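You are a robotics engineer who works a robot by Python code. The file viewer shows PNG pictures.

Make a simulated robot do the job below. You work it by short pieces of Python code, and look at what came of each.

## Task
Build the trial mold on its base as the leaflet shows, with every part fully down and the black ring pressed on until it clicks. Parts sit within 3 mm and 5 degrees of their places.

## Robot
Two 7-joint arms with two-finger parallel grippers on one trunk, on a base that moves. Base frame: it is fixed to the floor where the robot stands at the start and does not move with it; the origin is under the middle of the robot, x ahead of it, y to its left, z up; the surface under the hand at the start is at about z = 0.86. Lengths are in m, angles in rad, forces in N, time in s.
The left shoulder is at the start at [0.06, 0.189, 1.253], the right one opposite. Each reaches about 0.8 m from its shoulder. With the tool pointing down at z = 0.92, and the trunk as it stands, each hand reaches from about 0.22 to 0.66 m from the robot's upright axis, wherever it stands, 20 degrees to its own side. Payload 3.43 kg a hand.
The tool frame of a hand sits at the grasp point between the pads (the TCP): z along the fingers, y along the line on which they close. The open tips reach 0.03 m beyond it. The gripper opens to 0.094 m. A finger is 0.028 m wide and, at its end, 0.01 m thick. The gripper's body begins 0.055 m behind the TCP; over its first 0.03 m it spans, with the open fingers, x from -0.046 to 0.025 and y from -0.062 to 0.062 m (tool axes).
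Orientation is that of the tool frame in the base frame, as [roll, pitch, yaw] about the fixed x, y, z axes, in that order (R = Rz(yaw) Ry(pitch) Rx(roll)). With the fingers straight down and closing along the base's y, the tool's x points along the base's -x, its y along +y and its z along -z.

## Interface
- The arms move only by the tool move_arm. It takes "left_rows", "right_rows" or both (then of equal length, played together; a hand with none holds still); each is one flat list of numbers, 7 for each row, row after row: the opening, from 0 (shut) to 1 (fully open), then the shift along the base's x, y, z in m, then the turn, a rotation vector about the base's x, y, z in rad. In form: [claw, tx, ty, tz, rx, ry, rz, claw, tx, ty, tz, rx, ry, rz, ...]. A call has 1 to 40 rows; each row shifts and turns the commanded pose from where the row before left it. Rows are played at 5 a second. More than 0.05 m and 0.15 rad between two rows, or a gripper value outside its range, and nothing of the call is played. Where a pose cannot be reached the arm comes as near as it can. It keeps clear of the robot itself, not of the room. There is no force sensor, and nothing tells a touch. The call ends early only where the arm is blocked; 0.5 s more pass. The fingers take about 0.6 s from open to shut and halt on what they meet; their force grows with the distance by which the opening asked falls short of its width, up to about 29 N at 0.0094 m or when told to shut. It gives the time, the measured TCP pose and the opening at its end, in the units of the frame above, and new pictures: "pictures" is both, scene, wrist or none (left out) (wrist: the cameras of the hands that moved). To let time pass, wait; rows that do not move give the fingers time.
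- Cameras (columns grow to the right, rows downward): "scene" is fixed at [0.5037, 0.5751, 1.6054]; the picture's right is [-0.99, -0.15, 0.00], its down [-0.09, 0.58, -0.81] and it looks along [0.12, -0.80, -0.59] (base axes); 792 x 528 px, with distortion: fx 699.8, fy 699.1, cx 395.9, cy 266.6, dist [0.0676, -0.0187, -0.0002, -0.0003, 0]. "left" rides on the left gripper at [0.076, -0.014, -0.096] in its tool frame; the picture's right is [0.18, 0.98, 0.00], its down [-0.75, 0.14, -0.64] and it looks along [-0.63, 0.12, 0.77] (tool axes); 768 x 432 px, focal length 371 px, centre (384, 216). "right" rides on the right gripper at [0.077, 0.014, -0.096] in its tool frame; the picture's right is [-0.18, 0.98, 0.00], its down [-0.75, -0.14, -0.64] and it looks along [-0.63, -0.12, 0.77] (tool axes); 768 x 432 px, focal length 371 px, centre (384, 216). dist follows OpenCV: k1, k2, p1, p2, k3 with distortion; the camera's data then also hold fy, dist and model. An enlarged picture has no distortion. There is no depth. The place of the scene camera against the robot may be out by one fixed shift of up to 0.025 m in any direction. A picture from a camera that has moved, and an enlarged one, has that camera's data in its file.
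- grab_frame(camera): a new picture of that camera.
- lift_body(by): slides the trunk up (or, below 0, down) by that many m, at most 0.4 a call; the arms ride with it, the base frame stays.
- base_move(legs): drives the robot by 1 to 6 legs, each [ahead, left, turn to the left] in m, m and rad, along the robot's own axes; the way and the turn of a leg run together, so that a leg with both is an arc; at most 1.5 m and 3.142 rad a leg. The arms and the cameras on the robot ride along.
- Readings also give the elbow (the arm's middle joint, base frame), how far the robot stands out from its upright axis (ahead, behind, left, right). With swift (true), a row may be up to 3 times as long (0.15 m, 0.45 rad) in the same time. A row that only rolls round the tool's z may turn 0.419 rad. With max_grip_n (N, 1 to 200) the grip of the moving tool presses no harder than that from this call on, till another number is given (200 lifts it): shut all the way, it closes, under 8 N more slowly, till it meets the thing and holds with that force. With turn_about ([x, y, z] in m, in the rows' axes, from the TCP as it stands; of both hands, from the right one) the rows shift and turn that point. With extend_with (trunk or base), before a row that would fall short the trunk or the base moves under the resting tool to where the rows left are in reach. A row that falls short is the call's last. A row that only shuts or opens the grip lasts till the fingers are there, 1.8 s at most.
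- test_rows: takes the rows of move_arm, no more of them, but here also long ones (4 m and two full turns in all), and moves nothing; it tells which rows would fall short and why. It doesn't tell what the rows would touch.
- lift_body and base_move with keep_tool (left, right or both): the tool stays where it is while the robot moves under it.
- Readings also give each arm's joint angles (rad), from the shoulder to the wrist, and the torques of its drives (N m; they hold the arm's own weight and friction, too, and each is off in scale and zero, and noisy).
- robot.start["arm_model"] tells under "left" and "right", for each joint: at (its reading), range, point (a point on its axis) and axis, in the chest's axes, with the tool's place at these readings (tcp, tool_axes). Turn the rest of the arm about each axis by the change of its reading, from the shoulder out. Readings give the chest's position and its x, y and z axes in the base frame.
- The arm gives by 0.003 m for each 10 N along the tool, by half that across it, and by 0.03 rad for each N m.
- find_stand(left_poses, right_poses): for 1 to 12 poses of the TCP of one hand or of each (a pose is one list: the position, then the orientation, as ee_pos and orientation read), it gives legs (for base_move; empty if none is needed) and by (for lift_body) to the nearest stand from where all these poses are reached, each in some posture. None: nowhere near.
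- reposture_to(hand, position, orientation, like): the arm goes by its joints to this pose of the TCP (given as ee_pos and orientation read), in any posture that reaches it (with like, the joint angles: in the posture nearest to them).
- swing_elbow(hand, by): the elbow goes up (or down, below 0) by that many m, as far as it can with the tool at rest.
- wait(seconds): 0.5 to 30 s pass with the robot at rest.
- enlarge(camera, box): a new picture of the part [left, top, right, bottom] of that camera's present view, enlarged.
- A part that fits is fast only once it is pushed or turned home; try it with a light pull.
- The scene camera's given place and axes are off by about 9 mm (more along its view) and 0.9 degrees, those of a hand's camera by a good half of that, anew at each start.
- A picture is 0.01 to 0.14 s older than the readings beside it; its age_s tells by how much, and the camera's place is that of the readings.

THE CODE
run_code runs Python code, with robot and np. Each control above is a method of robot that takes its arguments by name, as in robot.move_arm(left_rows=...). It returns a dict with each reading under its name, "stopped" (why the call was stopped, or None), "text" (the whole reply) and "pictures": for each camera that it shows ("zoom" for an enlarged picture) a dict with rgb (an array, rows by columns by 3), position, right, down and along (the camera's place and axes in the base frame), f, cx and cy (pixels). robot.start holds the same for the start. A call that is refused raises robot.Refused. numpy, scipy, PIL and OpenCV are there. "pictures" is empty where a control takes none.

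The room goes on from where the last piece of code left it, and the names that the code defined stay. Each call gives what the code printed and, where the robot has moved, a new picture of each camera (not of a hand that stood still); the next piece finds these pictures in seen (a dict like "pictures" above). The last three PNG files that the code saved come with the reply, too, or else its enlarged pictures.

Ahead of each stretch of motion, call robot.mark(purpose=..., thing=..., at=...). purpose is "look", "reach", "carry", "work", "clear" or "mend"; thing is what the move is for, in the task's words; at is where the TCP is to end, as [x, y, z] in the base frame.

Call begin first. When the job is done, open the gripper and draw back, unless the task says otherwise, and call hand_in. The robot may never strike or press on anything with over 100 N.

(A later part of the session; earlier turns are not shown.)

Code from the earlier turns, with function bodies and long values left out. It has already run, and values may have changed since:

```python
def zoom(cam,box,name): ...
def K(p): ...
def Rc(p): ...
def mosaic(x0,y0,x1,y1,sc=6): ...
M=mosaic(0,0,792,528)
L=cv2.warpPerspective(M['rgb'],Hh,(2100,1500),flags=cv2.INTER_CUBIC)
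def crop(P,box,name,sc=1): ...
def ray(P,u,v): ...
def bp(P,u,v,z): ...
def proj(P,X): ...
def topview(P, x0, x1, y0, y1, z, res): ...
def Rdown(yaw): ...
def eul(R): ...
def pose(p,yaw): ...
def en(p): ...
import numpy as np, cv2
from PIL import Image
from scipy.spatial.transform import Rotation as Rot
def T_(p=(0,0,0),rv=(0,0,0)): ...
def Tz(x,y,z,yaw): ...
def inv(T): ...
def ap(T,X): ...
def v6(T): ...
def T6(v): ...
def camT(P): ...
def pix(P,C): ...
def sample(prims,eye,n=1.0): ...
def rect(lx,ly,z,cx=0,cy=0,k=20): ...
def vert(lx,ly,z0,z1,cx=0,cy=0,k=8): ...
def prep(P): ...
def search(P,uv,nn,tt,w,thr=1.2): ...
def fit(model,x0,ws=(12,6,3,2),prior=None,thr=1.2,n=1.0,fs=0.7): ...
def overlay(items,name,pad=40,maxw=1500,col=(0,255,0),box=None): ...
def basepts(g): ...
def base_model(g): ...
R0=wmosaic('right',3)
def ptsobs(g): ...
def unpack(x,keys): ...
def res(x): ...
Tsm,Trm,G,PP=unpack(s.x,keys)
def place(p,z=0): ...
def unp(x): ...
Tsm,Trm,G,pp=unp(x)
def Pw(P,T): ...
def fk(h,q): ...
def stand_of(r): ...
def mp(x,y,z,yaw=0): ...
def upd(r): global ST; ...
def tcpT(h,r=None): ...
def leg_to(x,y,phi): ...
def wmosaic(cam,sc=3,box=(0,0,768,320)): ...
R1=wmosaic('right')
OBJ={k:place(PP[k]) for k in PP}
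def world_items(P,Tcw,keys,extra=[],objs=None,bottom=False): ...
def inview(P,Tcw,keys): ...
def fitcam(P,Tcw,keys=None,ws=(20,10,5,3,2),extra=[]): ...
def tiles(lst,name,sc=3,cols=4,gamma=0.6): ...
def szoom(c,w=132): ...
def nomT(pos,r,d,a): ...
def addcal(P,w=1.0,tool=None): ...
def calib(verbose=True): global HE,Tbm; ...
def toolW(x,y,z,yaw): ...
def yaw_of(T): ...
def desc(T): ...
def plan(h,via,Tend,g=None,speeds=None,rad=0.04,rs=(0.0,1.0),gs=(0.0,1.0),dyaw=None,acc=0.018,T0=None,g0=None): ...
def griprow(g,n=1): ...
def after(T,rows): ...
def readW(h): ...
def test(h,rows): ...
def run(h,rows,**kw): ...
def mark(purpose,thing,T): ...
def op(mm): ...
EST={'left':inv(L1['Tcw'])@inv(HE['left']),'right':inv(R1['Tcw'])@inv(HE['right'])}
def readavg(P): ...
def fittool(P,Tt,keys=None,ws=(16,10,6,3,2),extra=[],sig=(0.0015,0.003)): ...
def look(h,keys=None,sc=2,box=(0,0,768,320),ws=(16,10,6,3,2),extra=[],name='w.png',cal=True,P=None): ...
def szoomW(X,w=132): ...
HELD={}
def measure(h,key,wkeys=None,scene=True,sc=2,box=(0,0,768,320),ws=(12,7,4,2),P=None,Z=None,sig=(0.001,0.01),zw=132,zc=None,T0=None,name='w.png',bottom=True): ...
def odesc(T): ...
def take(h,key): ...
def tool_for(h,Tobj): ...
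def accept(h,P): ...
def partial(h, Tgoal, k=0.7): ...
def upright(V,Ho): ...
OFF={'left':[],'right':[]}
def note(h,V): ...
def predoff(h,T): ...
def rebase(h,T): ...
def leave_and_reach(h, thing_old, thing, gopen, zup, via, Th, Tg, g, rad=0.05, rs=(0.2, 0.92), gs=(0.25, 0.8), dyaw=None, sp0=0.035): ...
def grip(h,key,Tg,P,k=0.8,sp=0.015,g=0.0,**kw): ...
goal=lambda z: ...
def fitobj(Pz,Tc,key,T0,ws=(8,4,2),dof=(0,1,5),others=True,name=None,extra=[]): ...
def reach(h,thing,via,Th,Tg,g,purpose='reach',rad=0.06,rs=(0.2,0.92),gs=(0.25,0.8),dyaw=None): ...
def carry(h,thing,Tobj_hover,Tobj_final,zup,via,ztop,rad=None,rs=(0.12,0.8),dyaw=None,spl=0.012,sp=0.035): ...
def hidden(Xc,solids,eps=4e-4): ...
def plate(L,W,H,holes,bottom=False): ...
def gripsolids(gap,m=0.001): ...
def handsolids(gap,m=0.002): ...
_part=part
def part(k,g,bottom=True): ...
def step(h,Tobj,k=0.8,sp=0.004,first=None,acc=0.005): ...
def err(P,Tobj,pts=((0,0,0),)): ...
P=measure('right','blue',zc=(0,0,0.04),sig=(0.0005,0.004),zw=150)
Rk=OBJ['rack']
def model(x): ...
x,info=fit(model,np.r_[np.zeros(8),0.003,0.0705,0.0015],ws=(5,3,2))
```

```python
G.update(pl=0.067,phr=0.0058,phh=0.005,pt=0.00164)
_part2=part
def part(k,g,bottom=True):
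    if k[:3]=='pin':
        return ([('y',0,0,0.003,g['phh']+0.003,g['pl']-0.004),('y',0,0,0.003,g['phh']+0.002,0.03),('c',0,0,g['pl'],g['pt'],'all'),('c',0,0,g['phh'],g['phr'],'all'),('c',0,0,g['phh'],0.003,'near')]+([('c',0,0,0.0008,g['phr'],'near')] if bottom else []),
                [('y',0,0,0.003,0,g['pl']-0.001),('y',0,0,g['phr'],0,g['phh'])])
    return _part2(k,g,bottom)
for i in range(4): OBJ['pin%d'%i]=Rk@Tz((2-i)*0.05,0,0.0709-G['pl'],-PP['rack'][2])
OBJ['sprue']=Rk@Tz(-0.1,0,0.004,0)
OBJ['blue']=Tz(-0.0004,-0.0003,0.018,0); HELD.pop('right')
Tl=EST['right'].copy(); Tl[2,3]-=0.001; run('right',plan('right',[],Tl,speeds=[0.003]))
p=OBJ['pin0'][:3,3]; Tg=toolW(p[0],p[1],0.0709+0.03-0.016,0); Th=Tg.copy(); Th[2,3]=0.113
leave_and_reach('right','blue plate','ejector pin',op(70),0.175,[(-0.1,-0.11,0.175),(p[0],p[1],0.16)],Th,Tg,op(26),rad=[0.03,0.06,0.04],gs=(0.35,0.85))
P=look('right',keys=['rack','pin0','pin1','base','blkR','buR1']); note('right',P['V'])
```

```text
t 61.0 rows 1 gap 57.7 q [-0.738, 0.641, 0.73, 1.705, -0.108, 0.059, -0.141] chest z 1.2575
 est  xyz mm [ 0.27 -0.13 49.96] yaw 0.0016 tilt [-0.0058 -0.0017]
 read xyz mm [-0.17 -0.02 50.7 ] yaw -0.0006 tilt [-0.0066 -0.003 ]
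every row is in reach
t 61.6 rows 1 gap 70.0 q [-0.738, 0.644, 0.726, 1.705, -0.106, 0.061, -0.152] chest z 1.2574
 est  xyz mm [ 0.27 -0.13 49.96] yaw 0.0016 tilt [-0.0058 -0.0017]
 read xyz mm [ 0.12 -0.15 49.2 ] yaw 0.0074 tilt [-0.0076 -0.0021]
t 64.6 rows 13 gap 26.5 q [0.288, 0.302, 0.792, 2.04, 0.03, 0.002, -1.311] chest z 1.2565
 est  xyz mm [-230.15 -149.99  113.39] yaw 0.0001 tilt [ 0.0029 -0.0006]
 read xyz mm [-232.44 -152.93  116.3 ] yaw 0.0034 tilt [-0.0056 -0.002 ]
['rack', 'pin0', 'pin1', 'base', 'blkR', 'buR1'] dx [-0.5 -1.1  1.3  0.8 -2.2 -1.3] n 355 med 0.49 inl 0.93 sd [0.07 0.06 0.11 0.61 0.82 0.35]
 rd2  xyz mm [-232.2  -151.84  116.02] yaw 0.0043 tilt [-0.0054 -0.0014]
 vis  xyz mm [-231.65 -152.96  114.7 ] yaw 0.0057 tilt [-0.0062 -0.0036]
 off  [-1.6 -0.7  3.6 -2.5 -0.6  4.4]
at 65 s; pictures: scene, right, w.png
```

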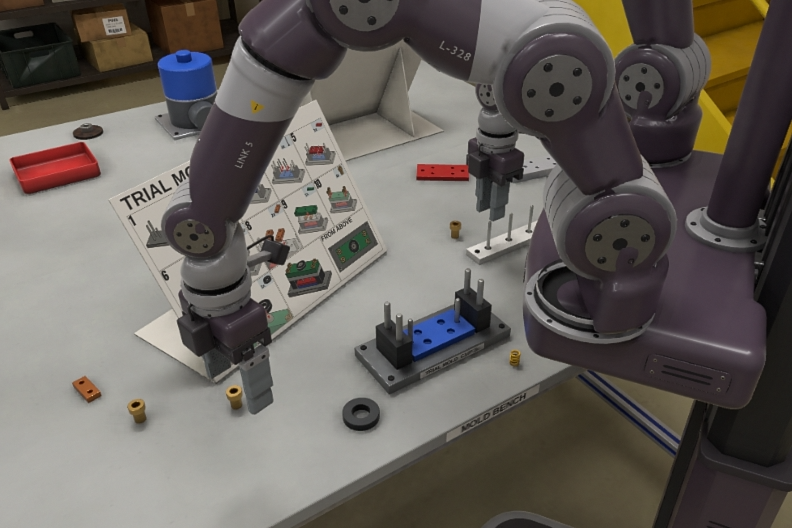

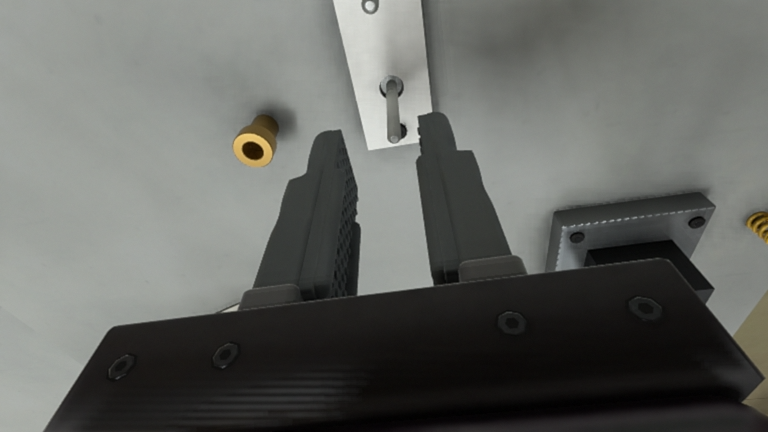

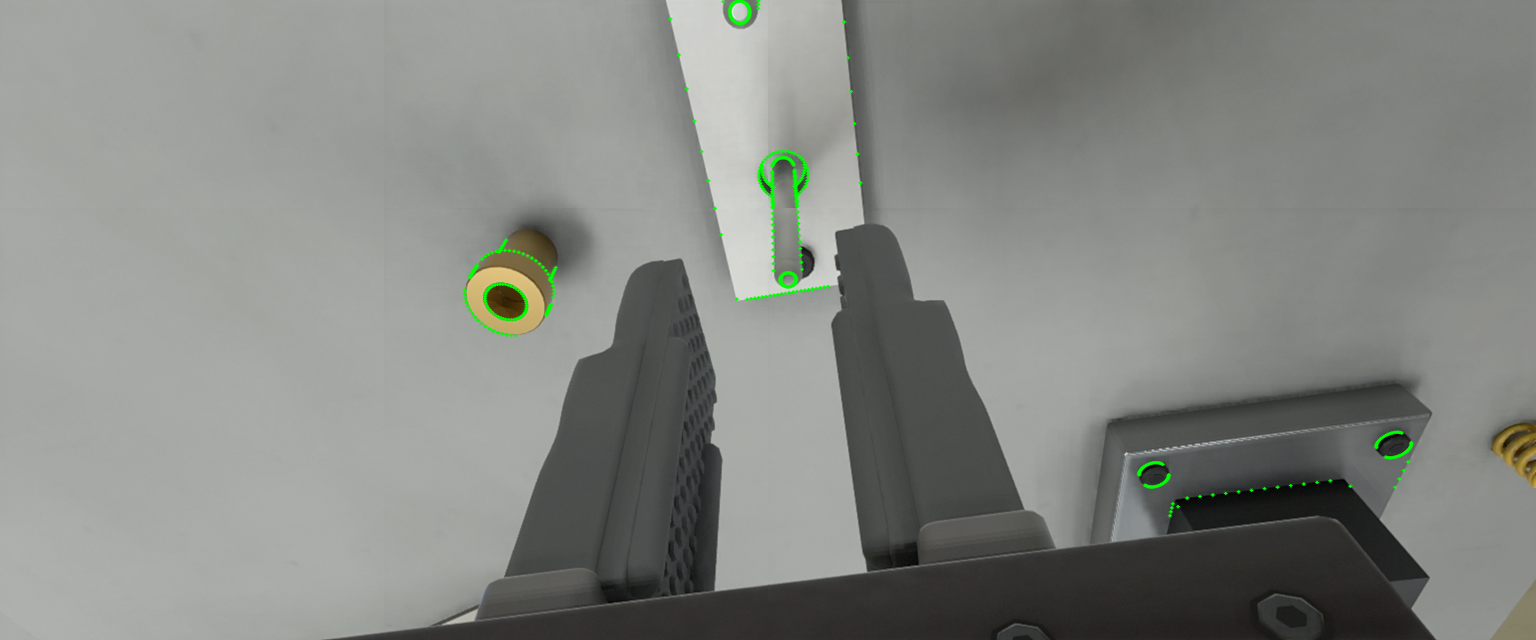

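```python
grip('right','pin0',Tg,P,k=0.8,sp=0.012)
P=measure('right','pin0',wkeys=['rack','pin1','base','blkR','buR1'],sig=(0.001,0.01),zc=(p[0],p[1],0.05),bottom=False); note('right',P['V'])
```

```text
t 66.5 rows 5 gap 4.4 q [0.274, 0.433, 0.819, 1.979, 0.0, -0.086, -1.26] chest z 1.2607
 est  xyz mm [-230.17 -150.46   84.9 ] yaw 0.0011 tilt [-0.0012 -0.0007]
 read xyz mm [-231.07 -149.87   85.1 ] yaw -0.0036 tilt [0.0046 0.002 ]
['rack', 'pin1', 'base', 'blkR', 'buR1'] dx [-1.3  0.4  0.4  1.1 -3.1 -3.2  0.1 -0.4  1.2 -6.6 -1.3 -0. ] n [38, 35, 0, 0, 99, 62, 42] med 0.32 inl 0.91 sd [ 0.06  0.06  0.17  1.07  1.17  0.62  0.11  0.07  0.22  3.87  5.32 10.  ]
 rd2  xyz mm [-230.99 -149.39   84.67] yaw -0.0041 tilt [0.0042 0.0018]
 vis  xyz mm [-229.74 -148.95   84.31] yaw -0.0009 tilt [ 0.0031 -0.0013]
 part xyz mm [-229.5  -149.14    4.5 ] yaw -0.0009 lean [-0.0025  0.0035]
 in hand [-0.14 -0.43 79.8 ]
 off  [-1.2  0.8  3.   1.8 -1.1  2.4]
at 66 s; pictures: scene, right, w.png
```

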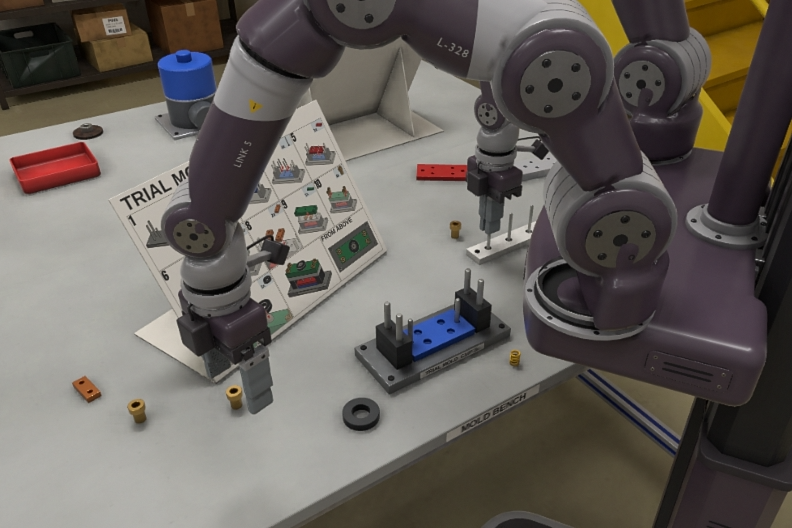

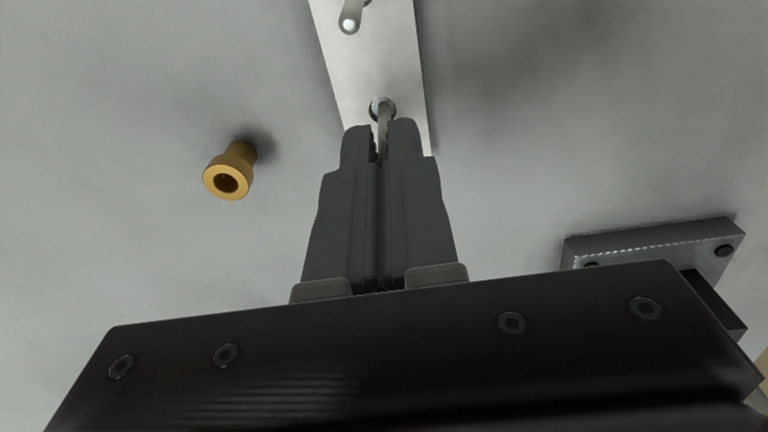

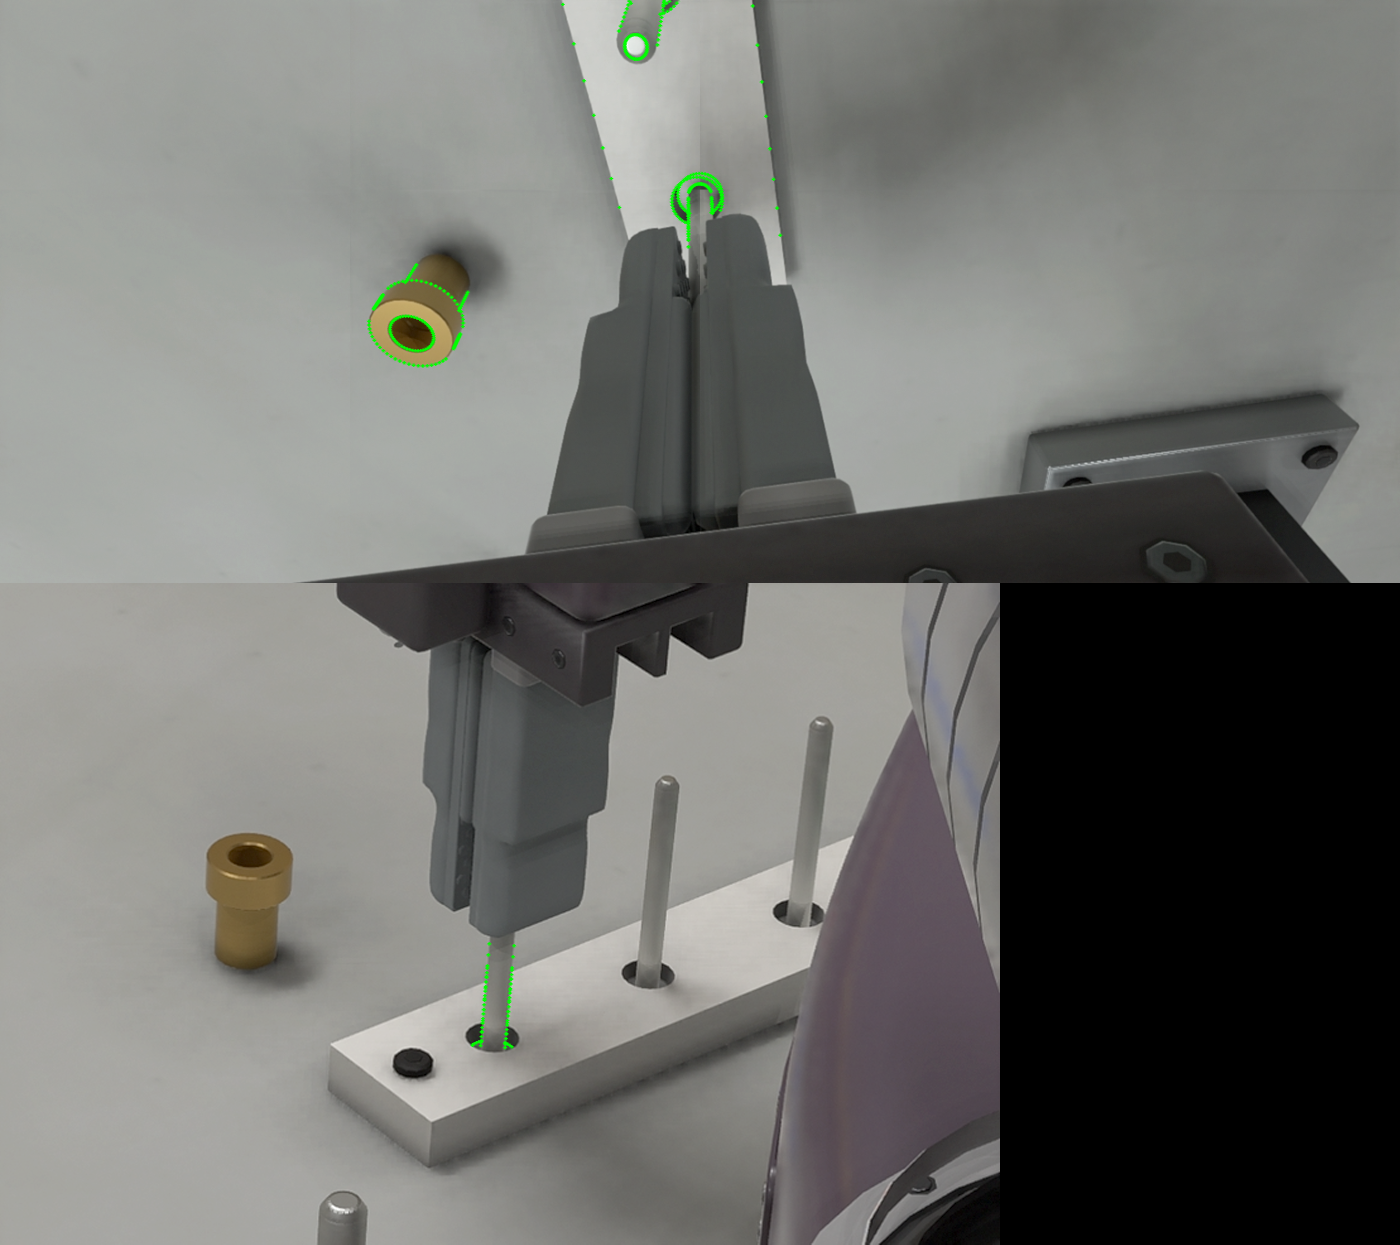

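```python
def wmosaic(cam,sc=2,box=(0,0,768,320)):
    x0,y0,x1,y1=box; W,H=int((x1-x0)*sc),int((y1-y0)*sc); w,h=768/sc,432/sc
    nx=int(np.ceil((x1-x0-w)/(w-6)))+1; ny=int(np.ceil((y1-y0-h)/(h-6)))+1
    tl=[(xa,ya) for ya in np.linspace(y0,max(y0,y1-h),ny) for xa in np.linspace(x0,max(x0,x1-w),nx)]
    tl.sort(key=lambda t:abs(t[0]+w/2-384)+1.0*abs(t[1]+h/2-120))
    f=371.3*sc; cx=(384-x0)*sc; cy=(216-y0)*sc; Km=np.array([[f,0,cx],[0,f,cy],[0,0,1]])
    out=np.zeros((H,W,3),np.float32); have=np.zeros((H,W),bool)
    for xa,ya in tl:
        p=robot.enlarge(camera=cam,box=[float(xa),float(ya),float(xa+w),float(ya+h)])['pictures']['zoom']
        Hm=Km@np.linalg.inv(K(p))
        wv=cv2.warpPerspective(p['rgb'],Hm,(W,H),flags=cv2.INTER_CUBIC,borderMode=cv2.BORDER_REPLICATE).astype(np.float32)
        m=cv2.warpPerspective(np.ones(p['rgb'].shape[:2],np.uint8),Hm,(W,H),flags=cv2.INTER_NEAREST)>0
        ov=m&have
        if ov.sum()>100:
            wv*=np.median((out[ov]+1)/(wv[ov]+1),axis=0)
            d=cv2.distanceTransform(have.astype(np.uint8),cv2.DIST_L2,3); a=np.clip(d/10,0,1)[...,None]
            out=np.where(m[...,None],a*out+(1-a)*wv,out)
        else: out[m]=wv[m]
        have|=m
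    return dict(rgb=np.clip(out,0,255).astype(np.uint8),position=p['position'],right=p['right'],down=p['down'],along=p['along'],f=f,cx=cx-0.5,cy=cy-0.5,cam=cam,tool=tcpT(cam),gap=ST[cam+'_finger_gap'])
def toolvert(h):
    # round parts: keep the measured foot point, take the axis as the tool's
    k,Ho=HELD[h]; U=np.eye(4); U[:3,:3]=np.diag([-1.,1,-1]); U[:3,3]=Ho[:3,3]; HELD[h]=(k,U)
accept('right',P); toolvert('right')
goal=lambda z:Tz(0.022-0.0004,-0.013-0.0003,z,0)
carry('right','ejector pin',goal(0.038),goal(0.024),0.17,[(-0.06,-0.07,0.195)],0.195,rad=[0.05,0.06,0.03])
Pp=wmosaic('right',3,box=(200,0,568,280)); Z=szoomW((0.02,-0.013,0.055))
P=measure('right','pin0',P=Pp,Z=Z,sig=(0.001,0.01)); note('right',P['V'])
```

```text
every row is in reach
t 70.5 rows 18 gap 4.4 q [-0.712, 0.525, 0.55, 1.824, 0.002, 0.241, -0.279] chest z 1.2557
 est  xyz mm [ 20.11 -14.7  118.87] yaw 0.0057 tilt [-0.0044 -0.0043]
 read xyz mm [ 20.3  -12.81 118.2 ] yaw 0.0004 tilt [-0.0006  0.001 ]
['ring', 'base', 'blkL', 'blue'] dx [-0.9 -0.  -0.2  5.4 -4.5 -5.3 -0.1  0.4 -0.5 -1.  -3.7  0. ] n [66, 50, 20, 103, 84, 94] med 0.64 inl 0.82 sd [ 0.07  0.12  0.14  1.25  0.94  0.37  0.07  0.05  0.15  2.69  4.27 10.  ]
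 rd2  xyz mm [ 19.95 -12.29 117.68] yaw 0.0004 tilt [-0.0004  0.0009]
 vis  xyz mm [ 20.88 -12.3  117.92] yaw 0.0057 tilt [-0.0057 -0.0037]
 part xyz mm [ 21.18 -12.79  37.64] yaw 0.0057 lean [-0.0074  0.0068]
 in hand [-0.   -0.03 80.28]
 off  [-0.4  3.2  2.1  0.5 -0.5  2.3]
at 70 s; pictures: scene, right, w.png
```

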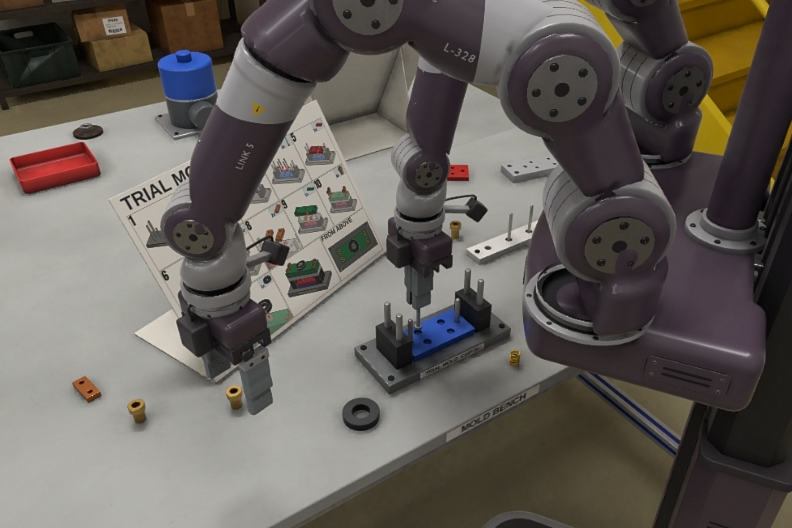

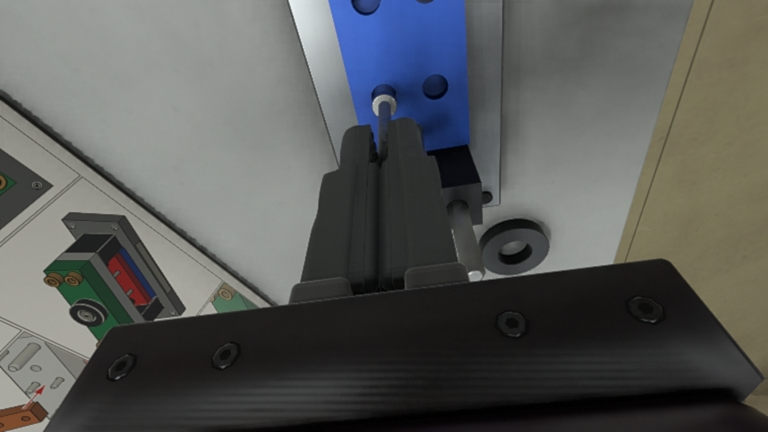

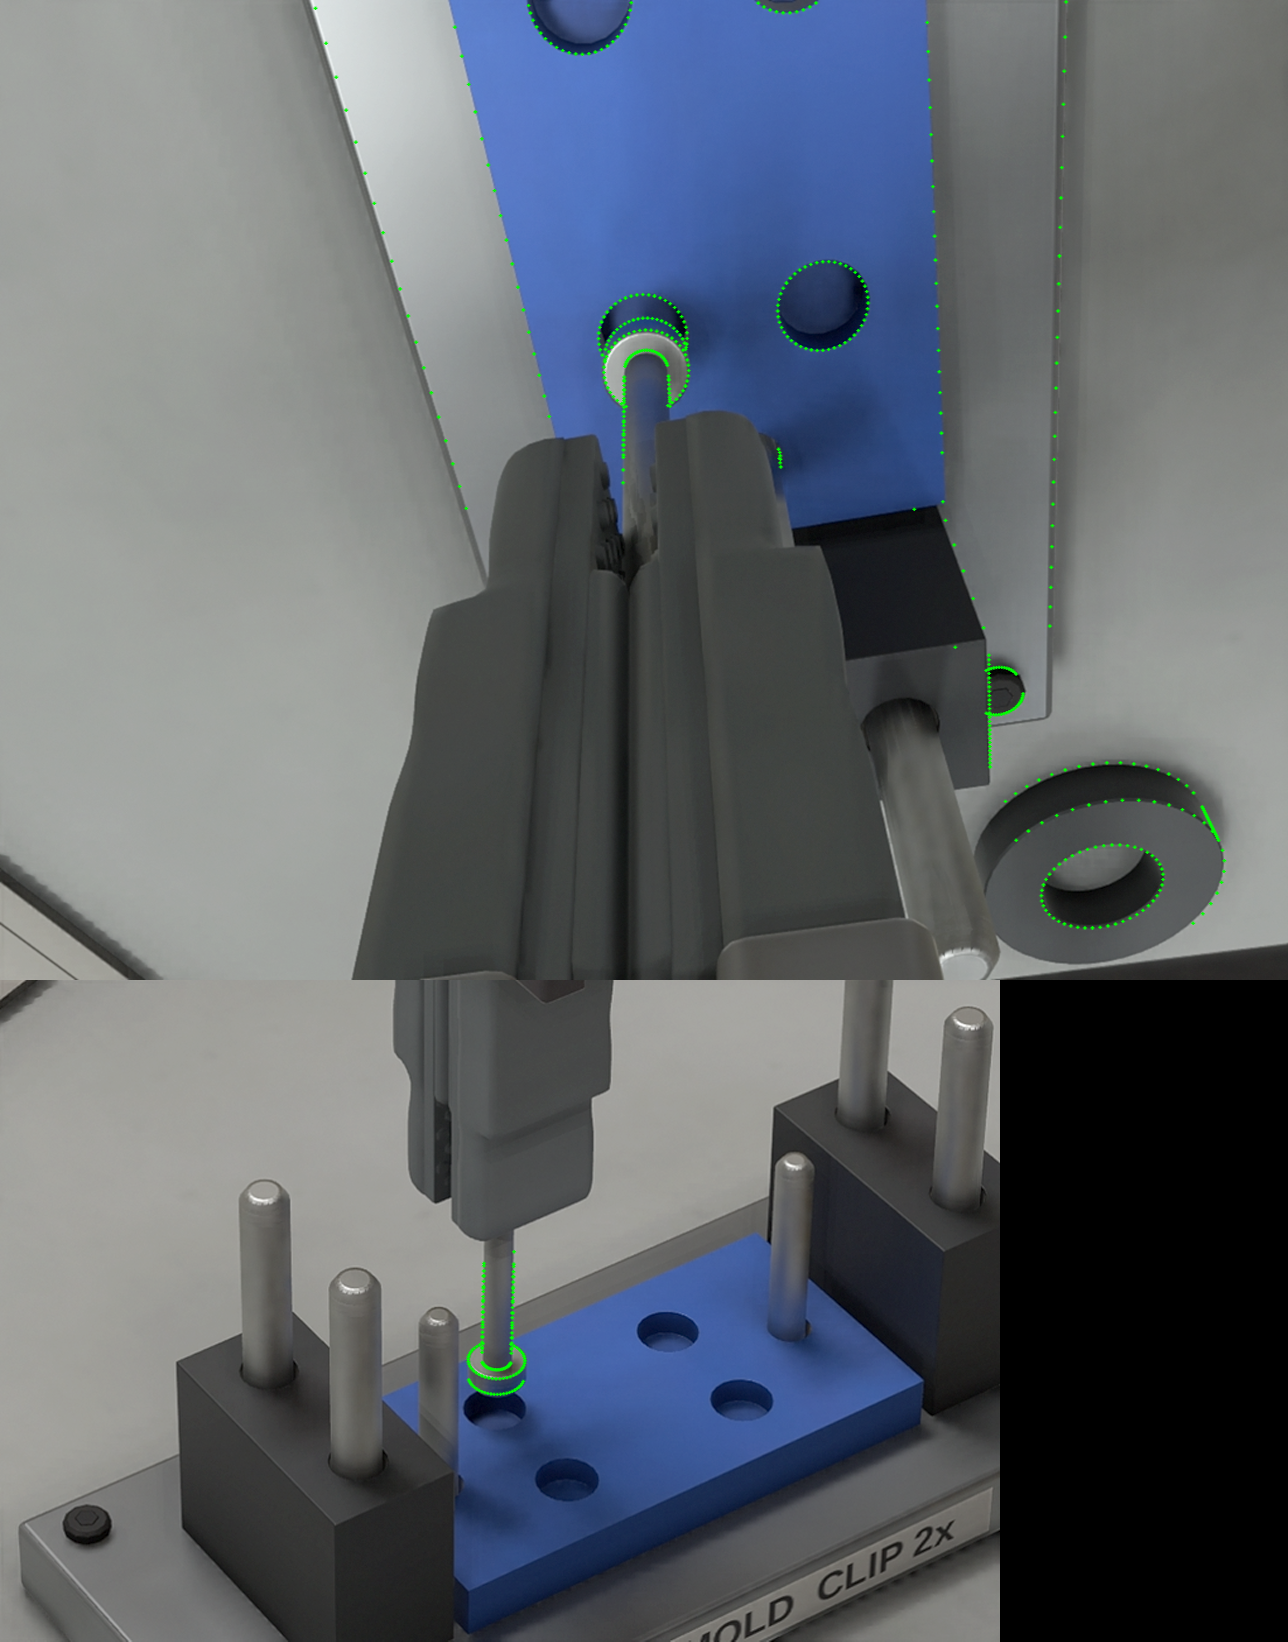

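```python
OBJ['blue']=fitobj(Z,Tsm,'blue',OBJ['blue'],ws=(4,2)); fitobj(Z,Tsm,'blue',OBJ['blue'],ws=(4,2),dof=(0,1,2,3,4,5))
for k in('blkL','blkR'): OBJ[k]=fitobj(Z,Tsm,k,OBJ[k],ws=(4,2))
fitobj(Z,Tsm,'base',OBJ['base'],ws=(4,2),dof=(0,1,5))
Tp=P['V']@P['Ho']
u=pix(Z,ap(Tsm@Tp,[(0,0,0.003)]))[0]; w_=pix(Pp,ap(P['Tcw']@Tp,[(0,0,0.003)]))[0]
tiles([(Z,u.round(),45),(Pp,w_.round(),45)],'a.png',sc=8,cols=2,gamma=0.7)
```

```text
blue xyz mm [-0.21  0.63 18.  ] yaw -0.0008 lean [0. 0.] n 227 med 0.11 inl 0.97 sd [0.03 0.03 1.03]
blue xyz mm [-0.42  0.35 17.69] yaw -0.0010 lean [0.0004 0.0004] n 218 med 0.10 inl 0.97 sd [0.75 0.98 1.06 2.09 2.17 1.73]
blkL xyz mm [73.9   0.31 18.  ] yaw -1.5709 lean [0. 0.] n 119 med 0.63 inl 0.96 sd [0.06 0.05 2.56]
blkR xyz mm [-74.01   0.52  18.  ] yaw -1.5688 lean [0. 0.] n 104 med 0.47 inl 0.90 sd [0.08 0.06 2.96]
base xyz mm [0.16 0.12 0.  ] yaw 0.0014 lean [0. 0.] n 301 med 0.39 inl 0.93 sd [0.03 0.04 0.49]
at 70 s; pictures: a.png
```

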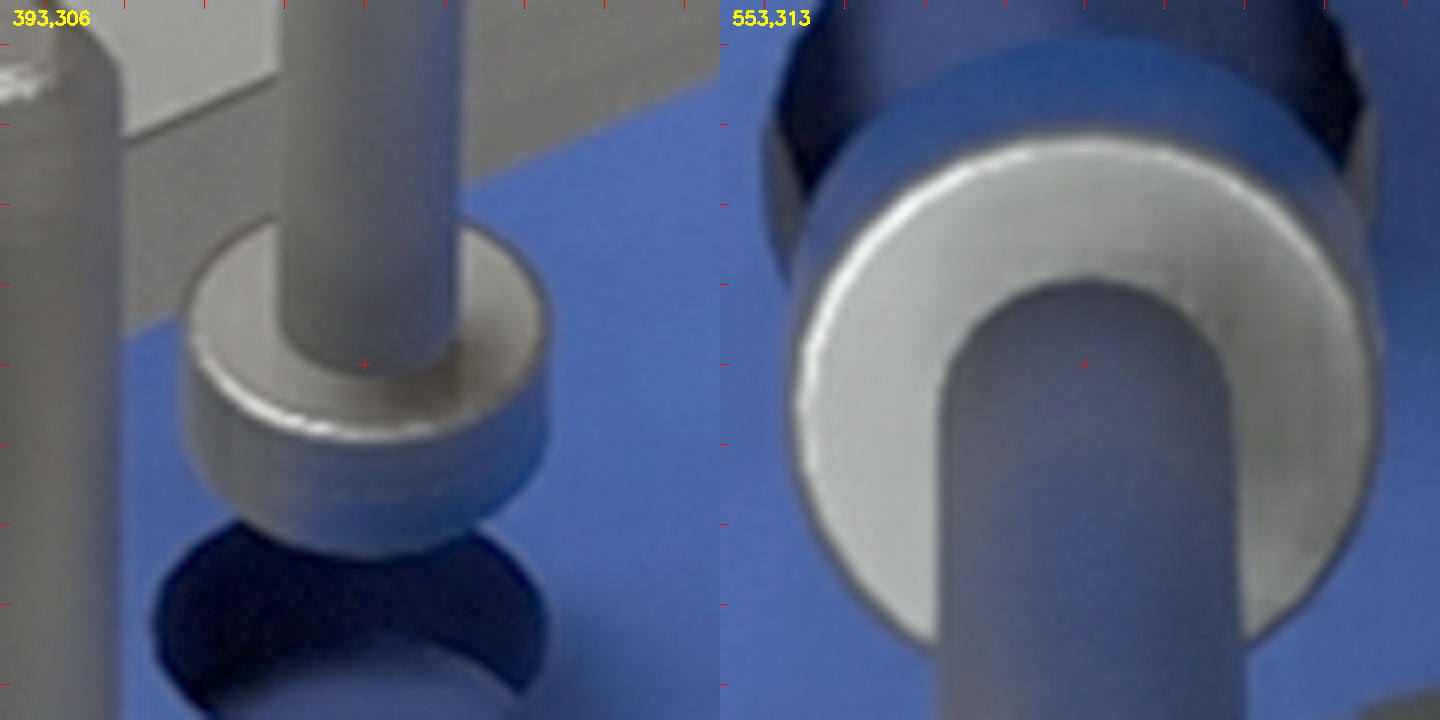

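```python
G.update(pl=0.068,phr=0.0059,phh=0.006)
def part(k,g,bottom=True):
    if k[:3]=='pin':
        return ([('y',0,0,0.003,0.03,g['pl']-0.004),('y',0,0,0.003,g['phh']+0.002,0.03),('c',0,0,g['pl'],g['pt'],'all'),('c',0,0,g['phh']-0.0001,g['phr'],'far'),('c',0,0,g['phh'],g['phr']-0.0002,'near'),('c',0,0,g['phh'],0.003,'near')]+([('c',0,0,0.0012,0.006,'near'),('y',0,0,0.006,0.002,0.005)] if bottom else []),
                [('y',0,0,0.003,0,g['pl']-0.001),('y',0,0,g['phr'],0.001,g['phh'])])
    return _part2(k,g,bottom)
for i in range(1,4): OBJ['pin%d'%i][2,3]=0.0709-G['pl']
OBJ['blue'][:2,3]-=[0.0001,0.0001]
HELD['right'][1][2,3]+=0.001; OFF['right'].pop()
P=measure('right','pin0',P=Pp,Z=Z,sig=(0.001,0.005)); note('right',P['V']); accept('right',P)
def pocket(a,b): return lambda z:Tz(*ap(OBJ['blue'],[a*0.022,b*0.013,0])[:2],z,0)
goal=pocket(1,-1); print(goal(0)[:2,3])
def mpin(key,z,**kw):
    Pp=wmosaic('right',3,box=(256,0,512,280)); Z=szoomW((goal(0)[0,3],goal(0)[1,3],0.055))
    P=measure('right',key,P=Pp,Z=Z,sig=(0.0005,0.003),ws=(10,6,3,2),**kw); note('right',P['V']); accept('right',P)
    print(' ERR',((P['V']@P['Ho'])[:2,3]-goal(0)[:2,3])*1000); return P
toolvert('right'); step('right',goal(0.032),k=0.8,sp=0.003)
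P=mpin('pin0',0.032,name='a.png')
```

```text
['ring', 'base', 'blkL', 'blue'] dx [-1.3  0.6 -0.6  4.5 -0.  -1.1  0.1  0.3 -0.3 -0.9 -0.9 -0. ] n [64, 50, 22, 104, 102, 111] med 0.44 inl 0.87 sd [0.07 0.09 0.12 1.02 0.83 0.36 0.06 0.03 0.13 2.07 3.09 5.  ]
 rd2  xyz mm [ 19.95 -12.29 117.68] yaw 0.0004 tilt [-0.0004  0.0009]
 vis  xyz mm [ 21.23 -11.68 118.29] yaw 0.0015 tilt [-0.0049  0.0008]
 part xyz mm [ 21.41 -12.18  37.23] yaw 0.0015 lean [-0.0001  0.0058]
 in hand [-0.25 -0.1  81.06]
 off  [-0.1  3.8  2.5  1.3  4.  -1.9]
[ 0.0217 -0.0125]
t 71.4 rows 2 gap 4.4 q [-0.709, 0.539, 0.555, 1.815, 0.0, 0.23, -0.281] chest z 1.2557
 est  xyz mm [ 21.4  -12.24 113.06] yaw 0.0003 tilt [-0.001   0.0002]
 read xyz mm [ 21.45 -14.37 112.2 ] yaw 0.0004 tilt [-0.0006  0.001 ]
['ring', 'base', 'blkL', 'blue'] dx [-0.7  0.7 -0.5  6.9  3.3 -0.1 -0.   0.   0.  -0.  -0.5  0. ] n [19, 50, 24, 110, 102, 111] med 0.44 inl 0.89 sd [0.07 0.1  0.12 1.14 0.95 0.51 0.06 0.03 0.13 1.8  2.37 3.  ]
 rd2  xyz mm [ 20.42 -13.51 113.07] yaw 0.0002 tilt [0.0004 0.0009]
 vis  xyz mm [ 21.07 -12.85 113.58] yaw 0.0003 tilt [-0.0065  0.0042]
 part xyz mm [ 20.96 -13.44  32.57] yaw 0.0003 lean [0.0037 0.0065]
 in hand [-0.23 -0.06 81.01]
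 off  [-0.4  3.2  3.  -4.2  8.  -1.8]
 ERR [-0.727 -0.96 ]
at 71 s; pictures: scene, right, w.png, a.png
```

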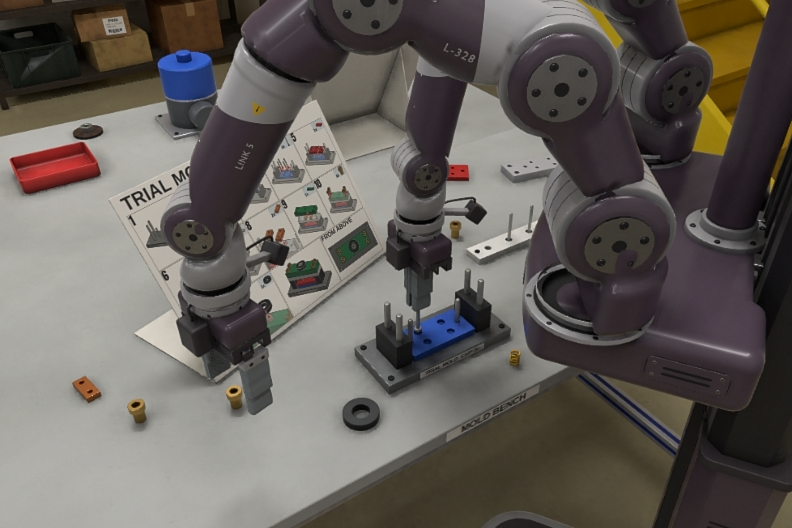

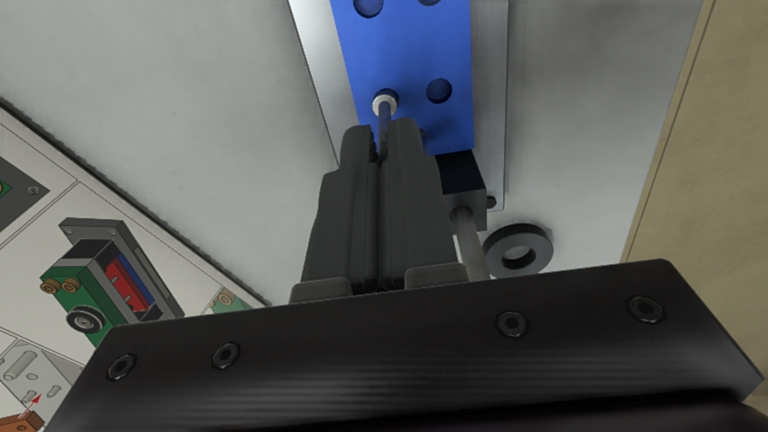

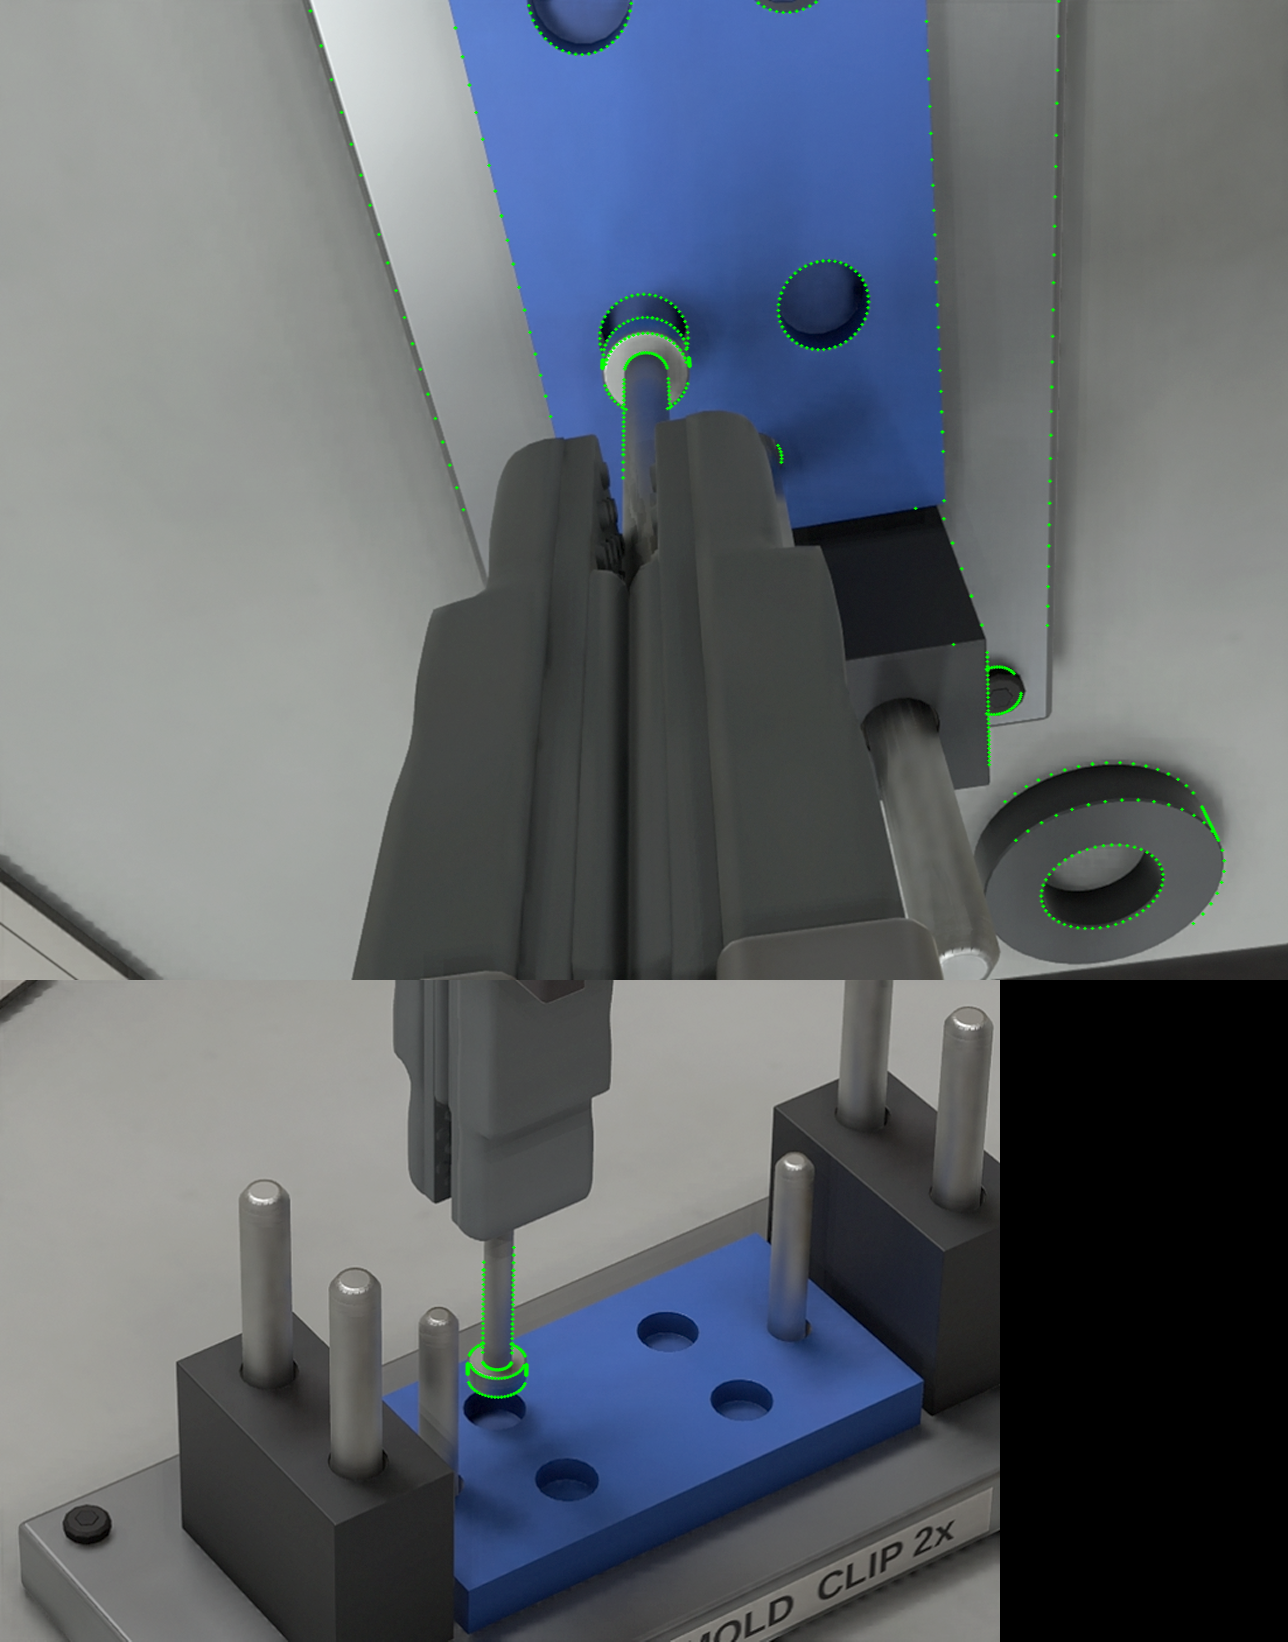

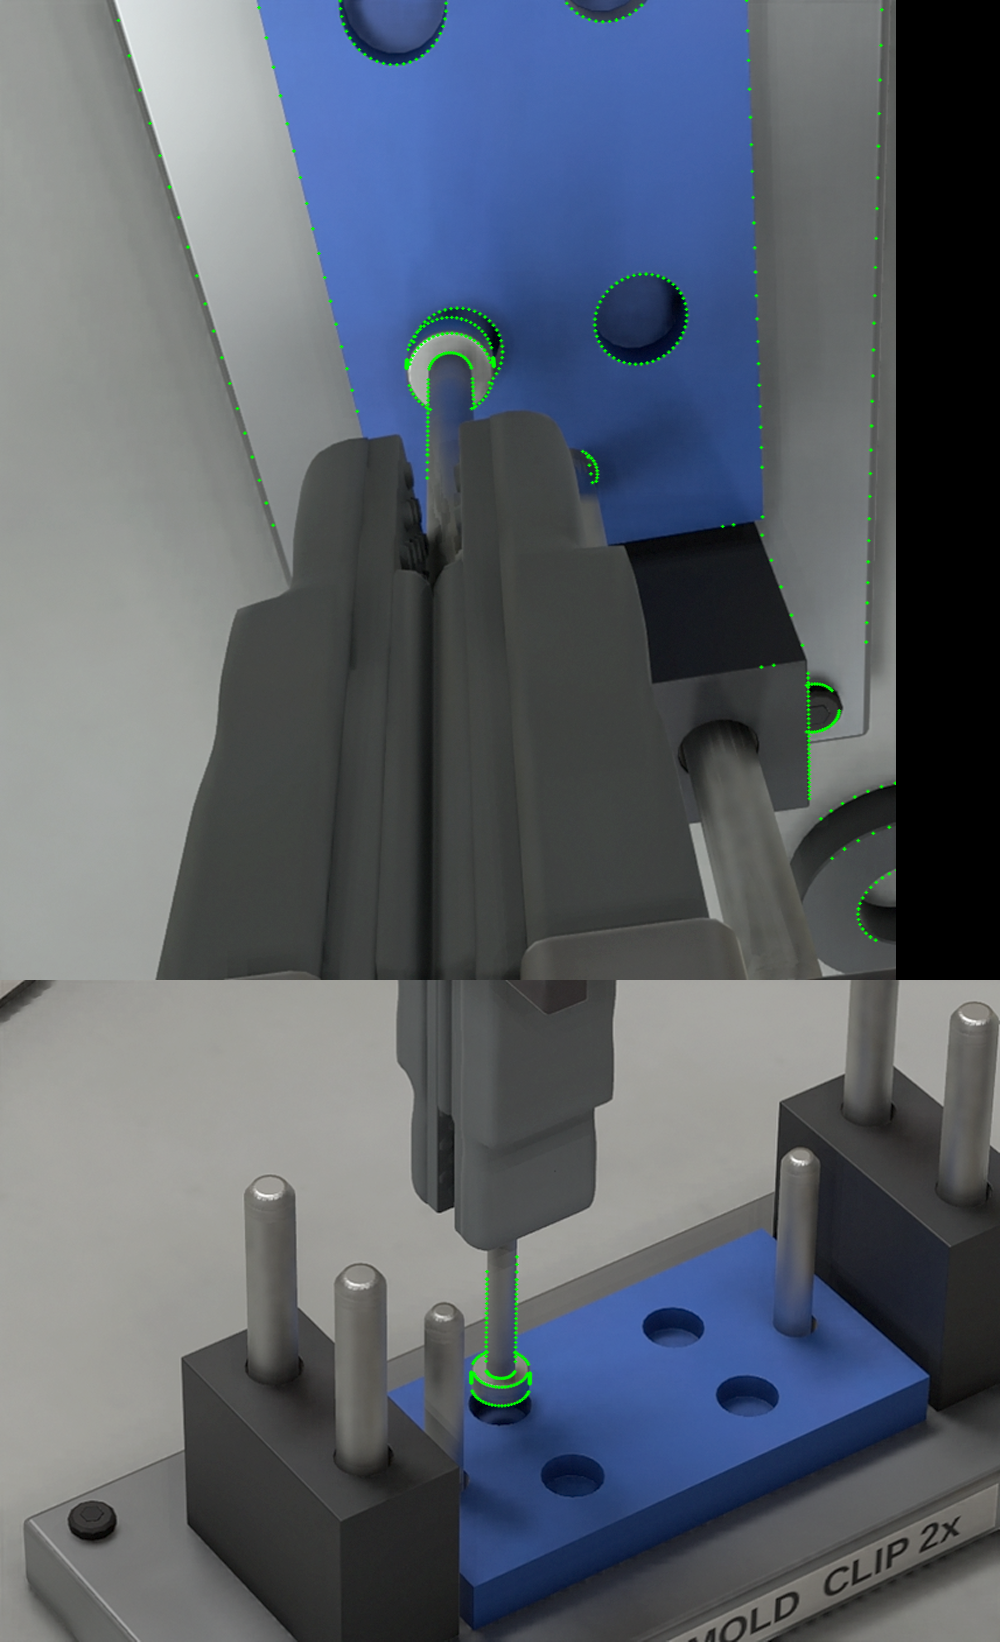

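```python
_part3=part
def part(k,g,bottom=True):
    if k=='base': return _part(k,g,bottom)
    return _part3(k,g,bottom)
def nudge(h,Tobj,k=0.9,sp=0.003,first=None,acc=0.005,yaw=0.0,spf=0.003):
    Tn=EST[h]@HELD[h][1]; d=(Tobj[:3,3]-Tn[:3,3])*[k,k,1]
    dy=((np.arctan2(Tobj[1,0],Tobj[0,0])-np.arctan2(Tn[1,0],Tn[0,0])+np.pi)%(2*np.pi)-np.pi)*yaw
    Th=EST[h].copy(); Th[:3,3]+=d; Th[:3,:3]=Rot.from_euler('z',dy).as_matrix()@Th[:3,:3]; e=Th[:3,3]
    via=[] if first is None else [(e[0],e[1],EST[h][2,3]-first)]
    run(h,plan(h,via,Th,speeds=([spf] if via else [])+[sp],rad=0.0007,acc=acc,rs=(0,1) if first is None else (0,0.3)))
nudge('right',goal(0.0243),first=0.001,sp=0.0025,spf=0.0015)
P=mpin('pin0',0.024,bottom=False)
```

```text
t 72.6 rows 4 gap 4.4 q [-0.707, 0.56, 0.562, 1.803, 0.005, 0.213, -0.288] chest z 1.2557
 est  xyz mm [ 21.72 -11.99 105.31] yaw 0.0003 tilt [-0.0065  0.0042]
 read xyz mm [ 19.78 -14.76 105.8 ] yaw 0.0004 tilt [-0.0006 -0.001 ]
['ring', 'base', 'blkL', 'blue'] dx [-1.6  0.9  0.5 -2.5  6.3  0.2 -0.   0.1  0.1 -0.3  0.3  0. ] n [10, 17, 24, 113, 61, 71] med 0.52 inl 0.91 sd [0.09 0.12 0.14 1.66 1.3  0.71 0.07 0.05 0.16 2.08 2.52 3.  ]
 rd2  xyz mm [ 19.73 -14.37 105.73] yaw 0.0000 tilt [-0.0005 -0.0014]
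 vis  xyz mm [ 21.34 -13.42 105.22] yaw -0.0002 tilt [0.002  0.0048]
 part xyz mm [ 21.17 -13.21  24.28] yaw -0.0002 lean [ 0.0046 -0.0017]
 in hand [-0.22  0.05 80.94]
 off  [-0.8  1.8  2.9  4.3  8.6 -2.4]
 ERR [-0.5159 -0.7205]
at 73 s; pictures: scene, right, w.png
```

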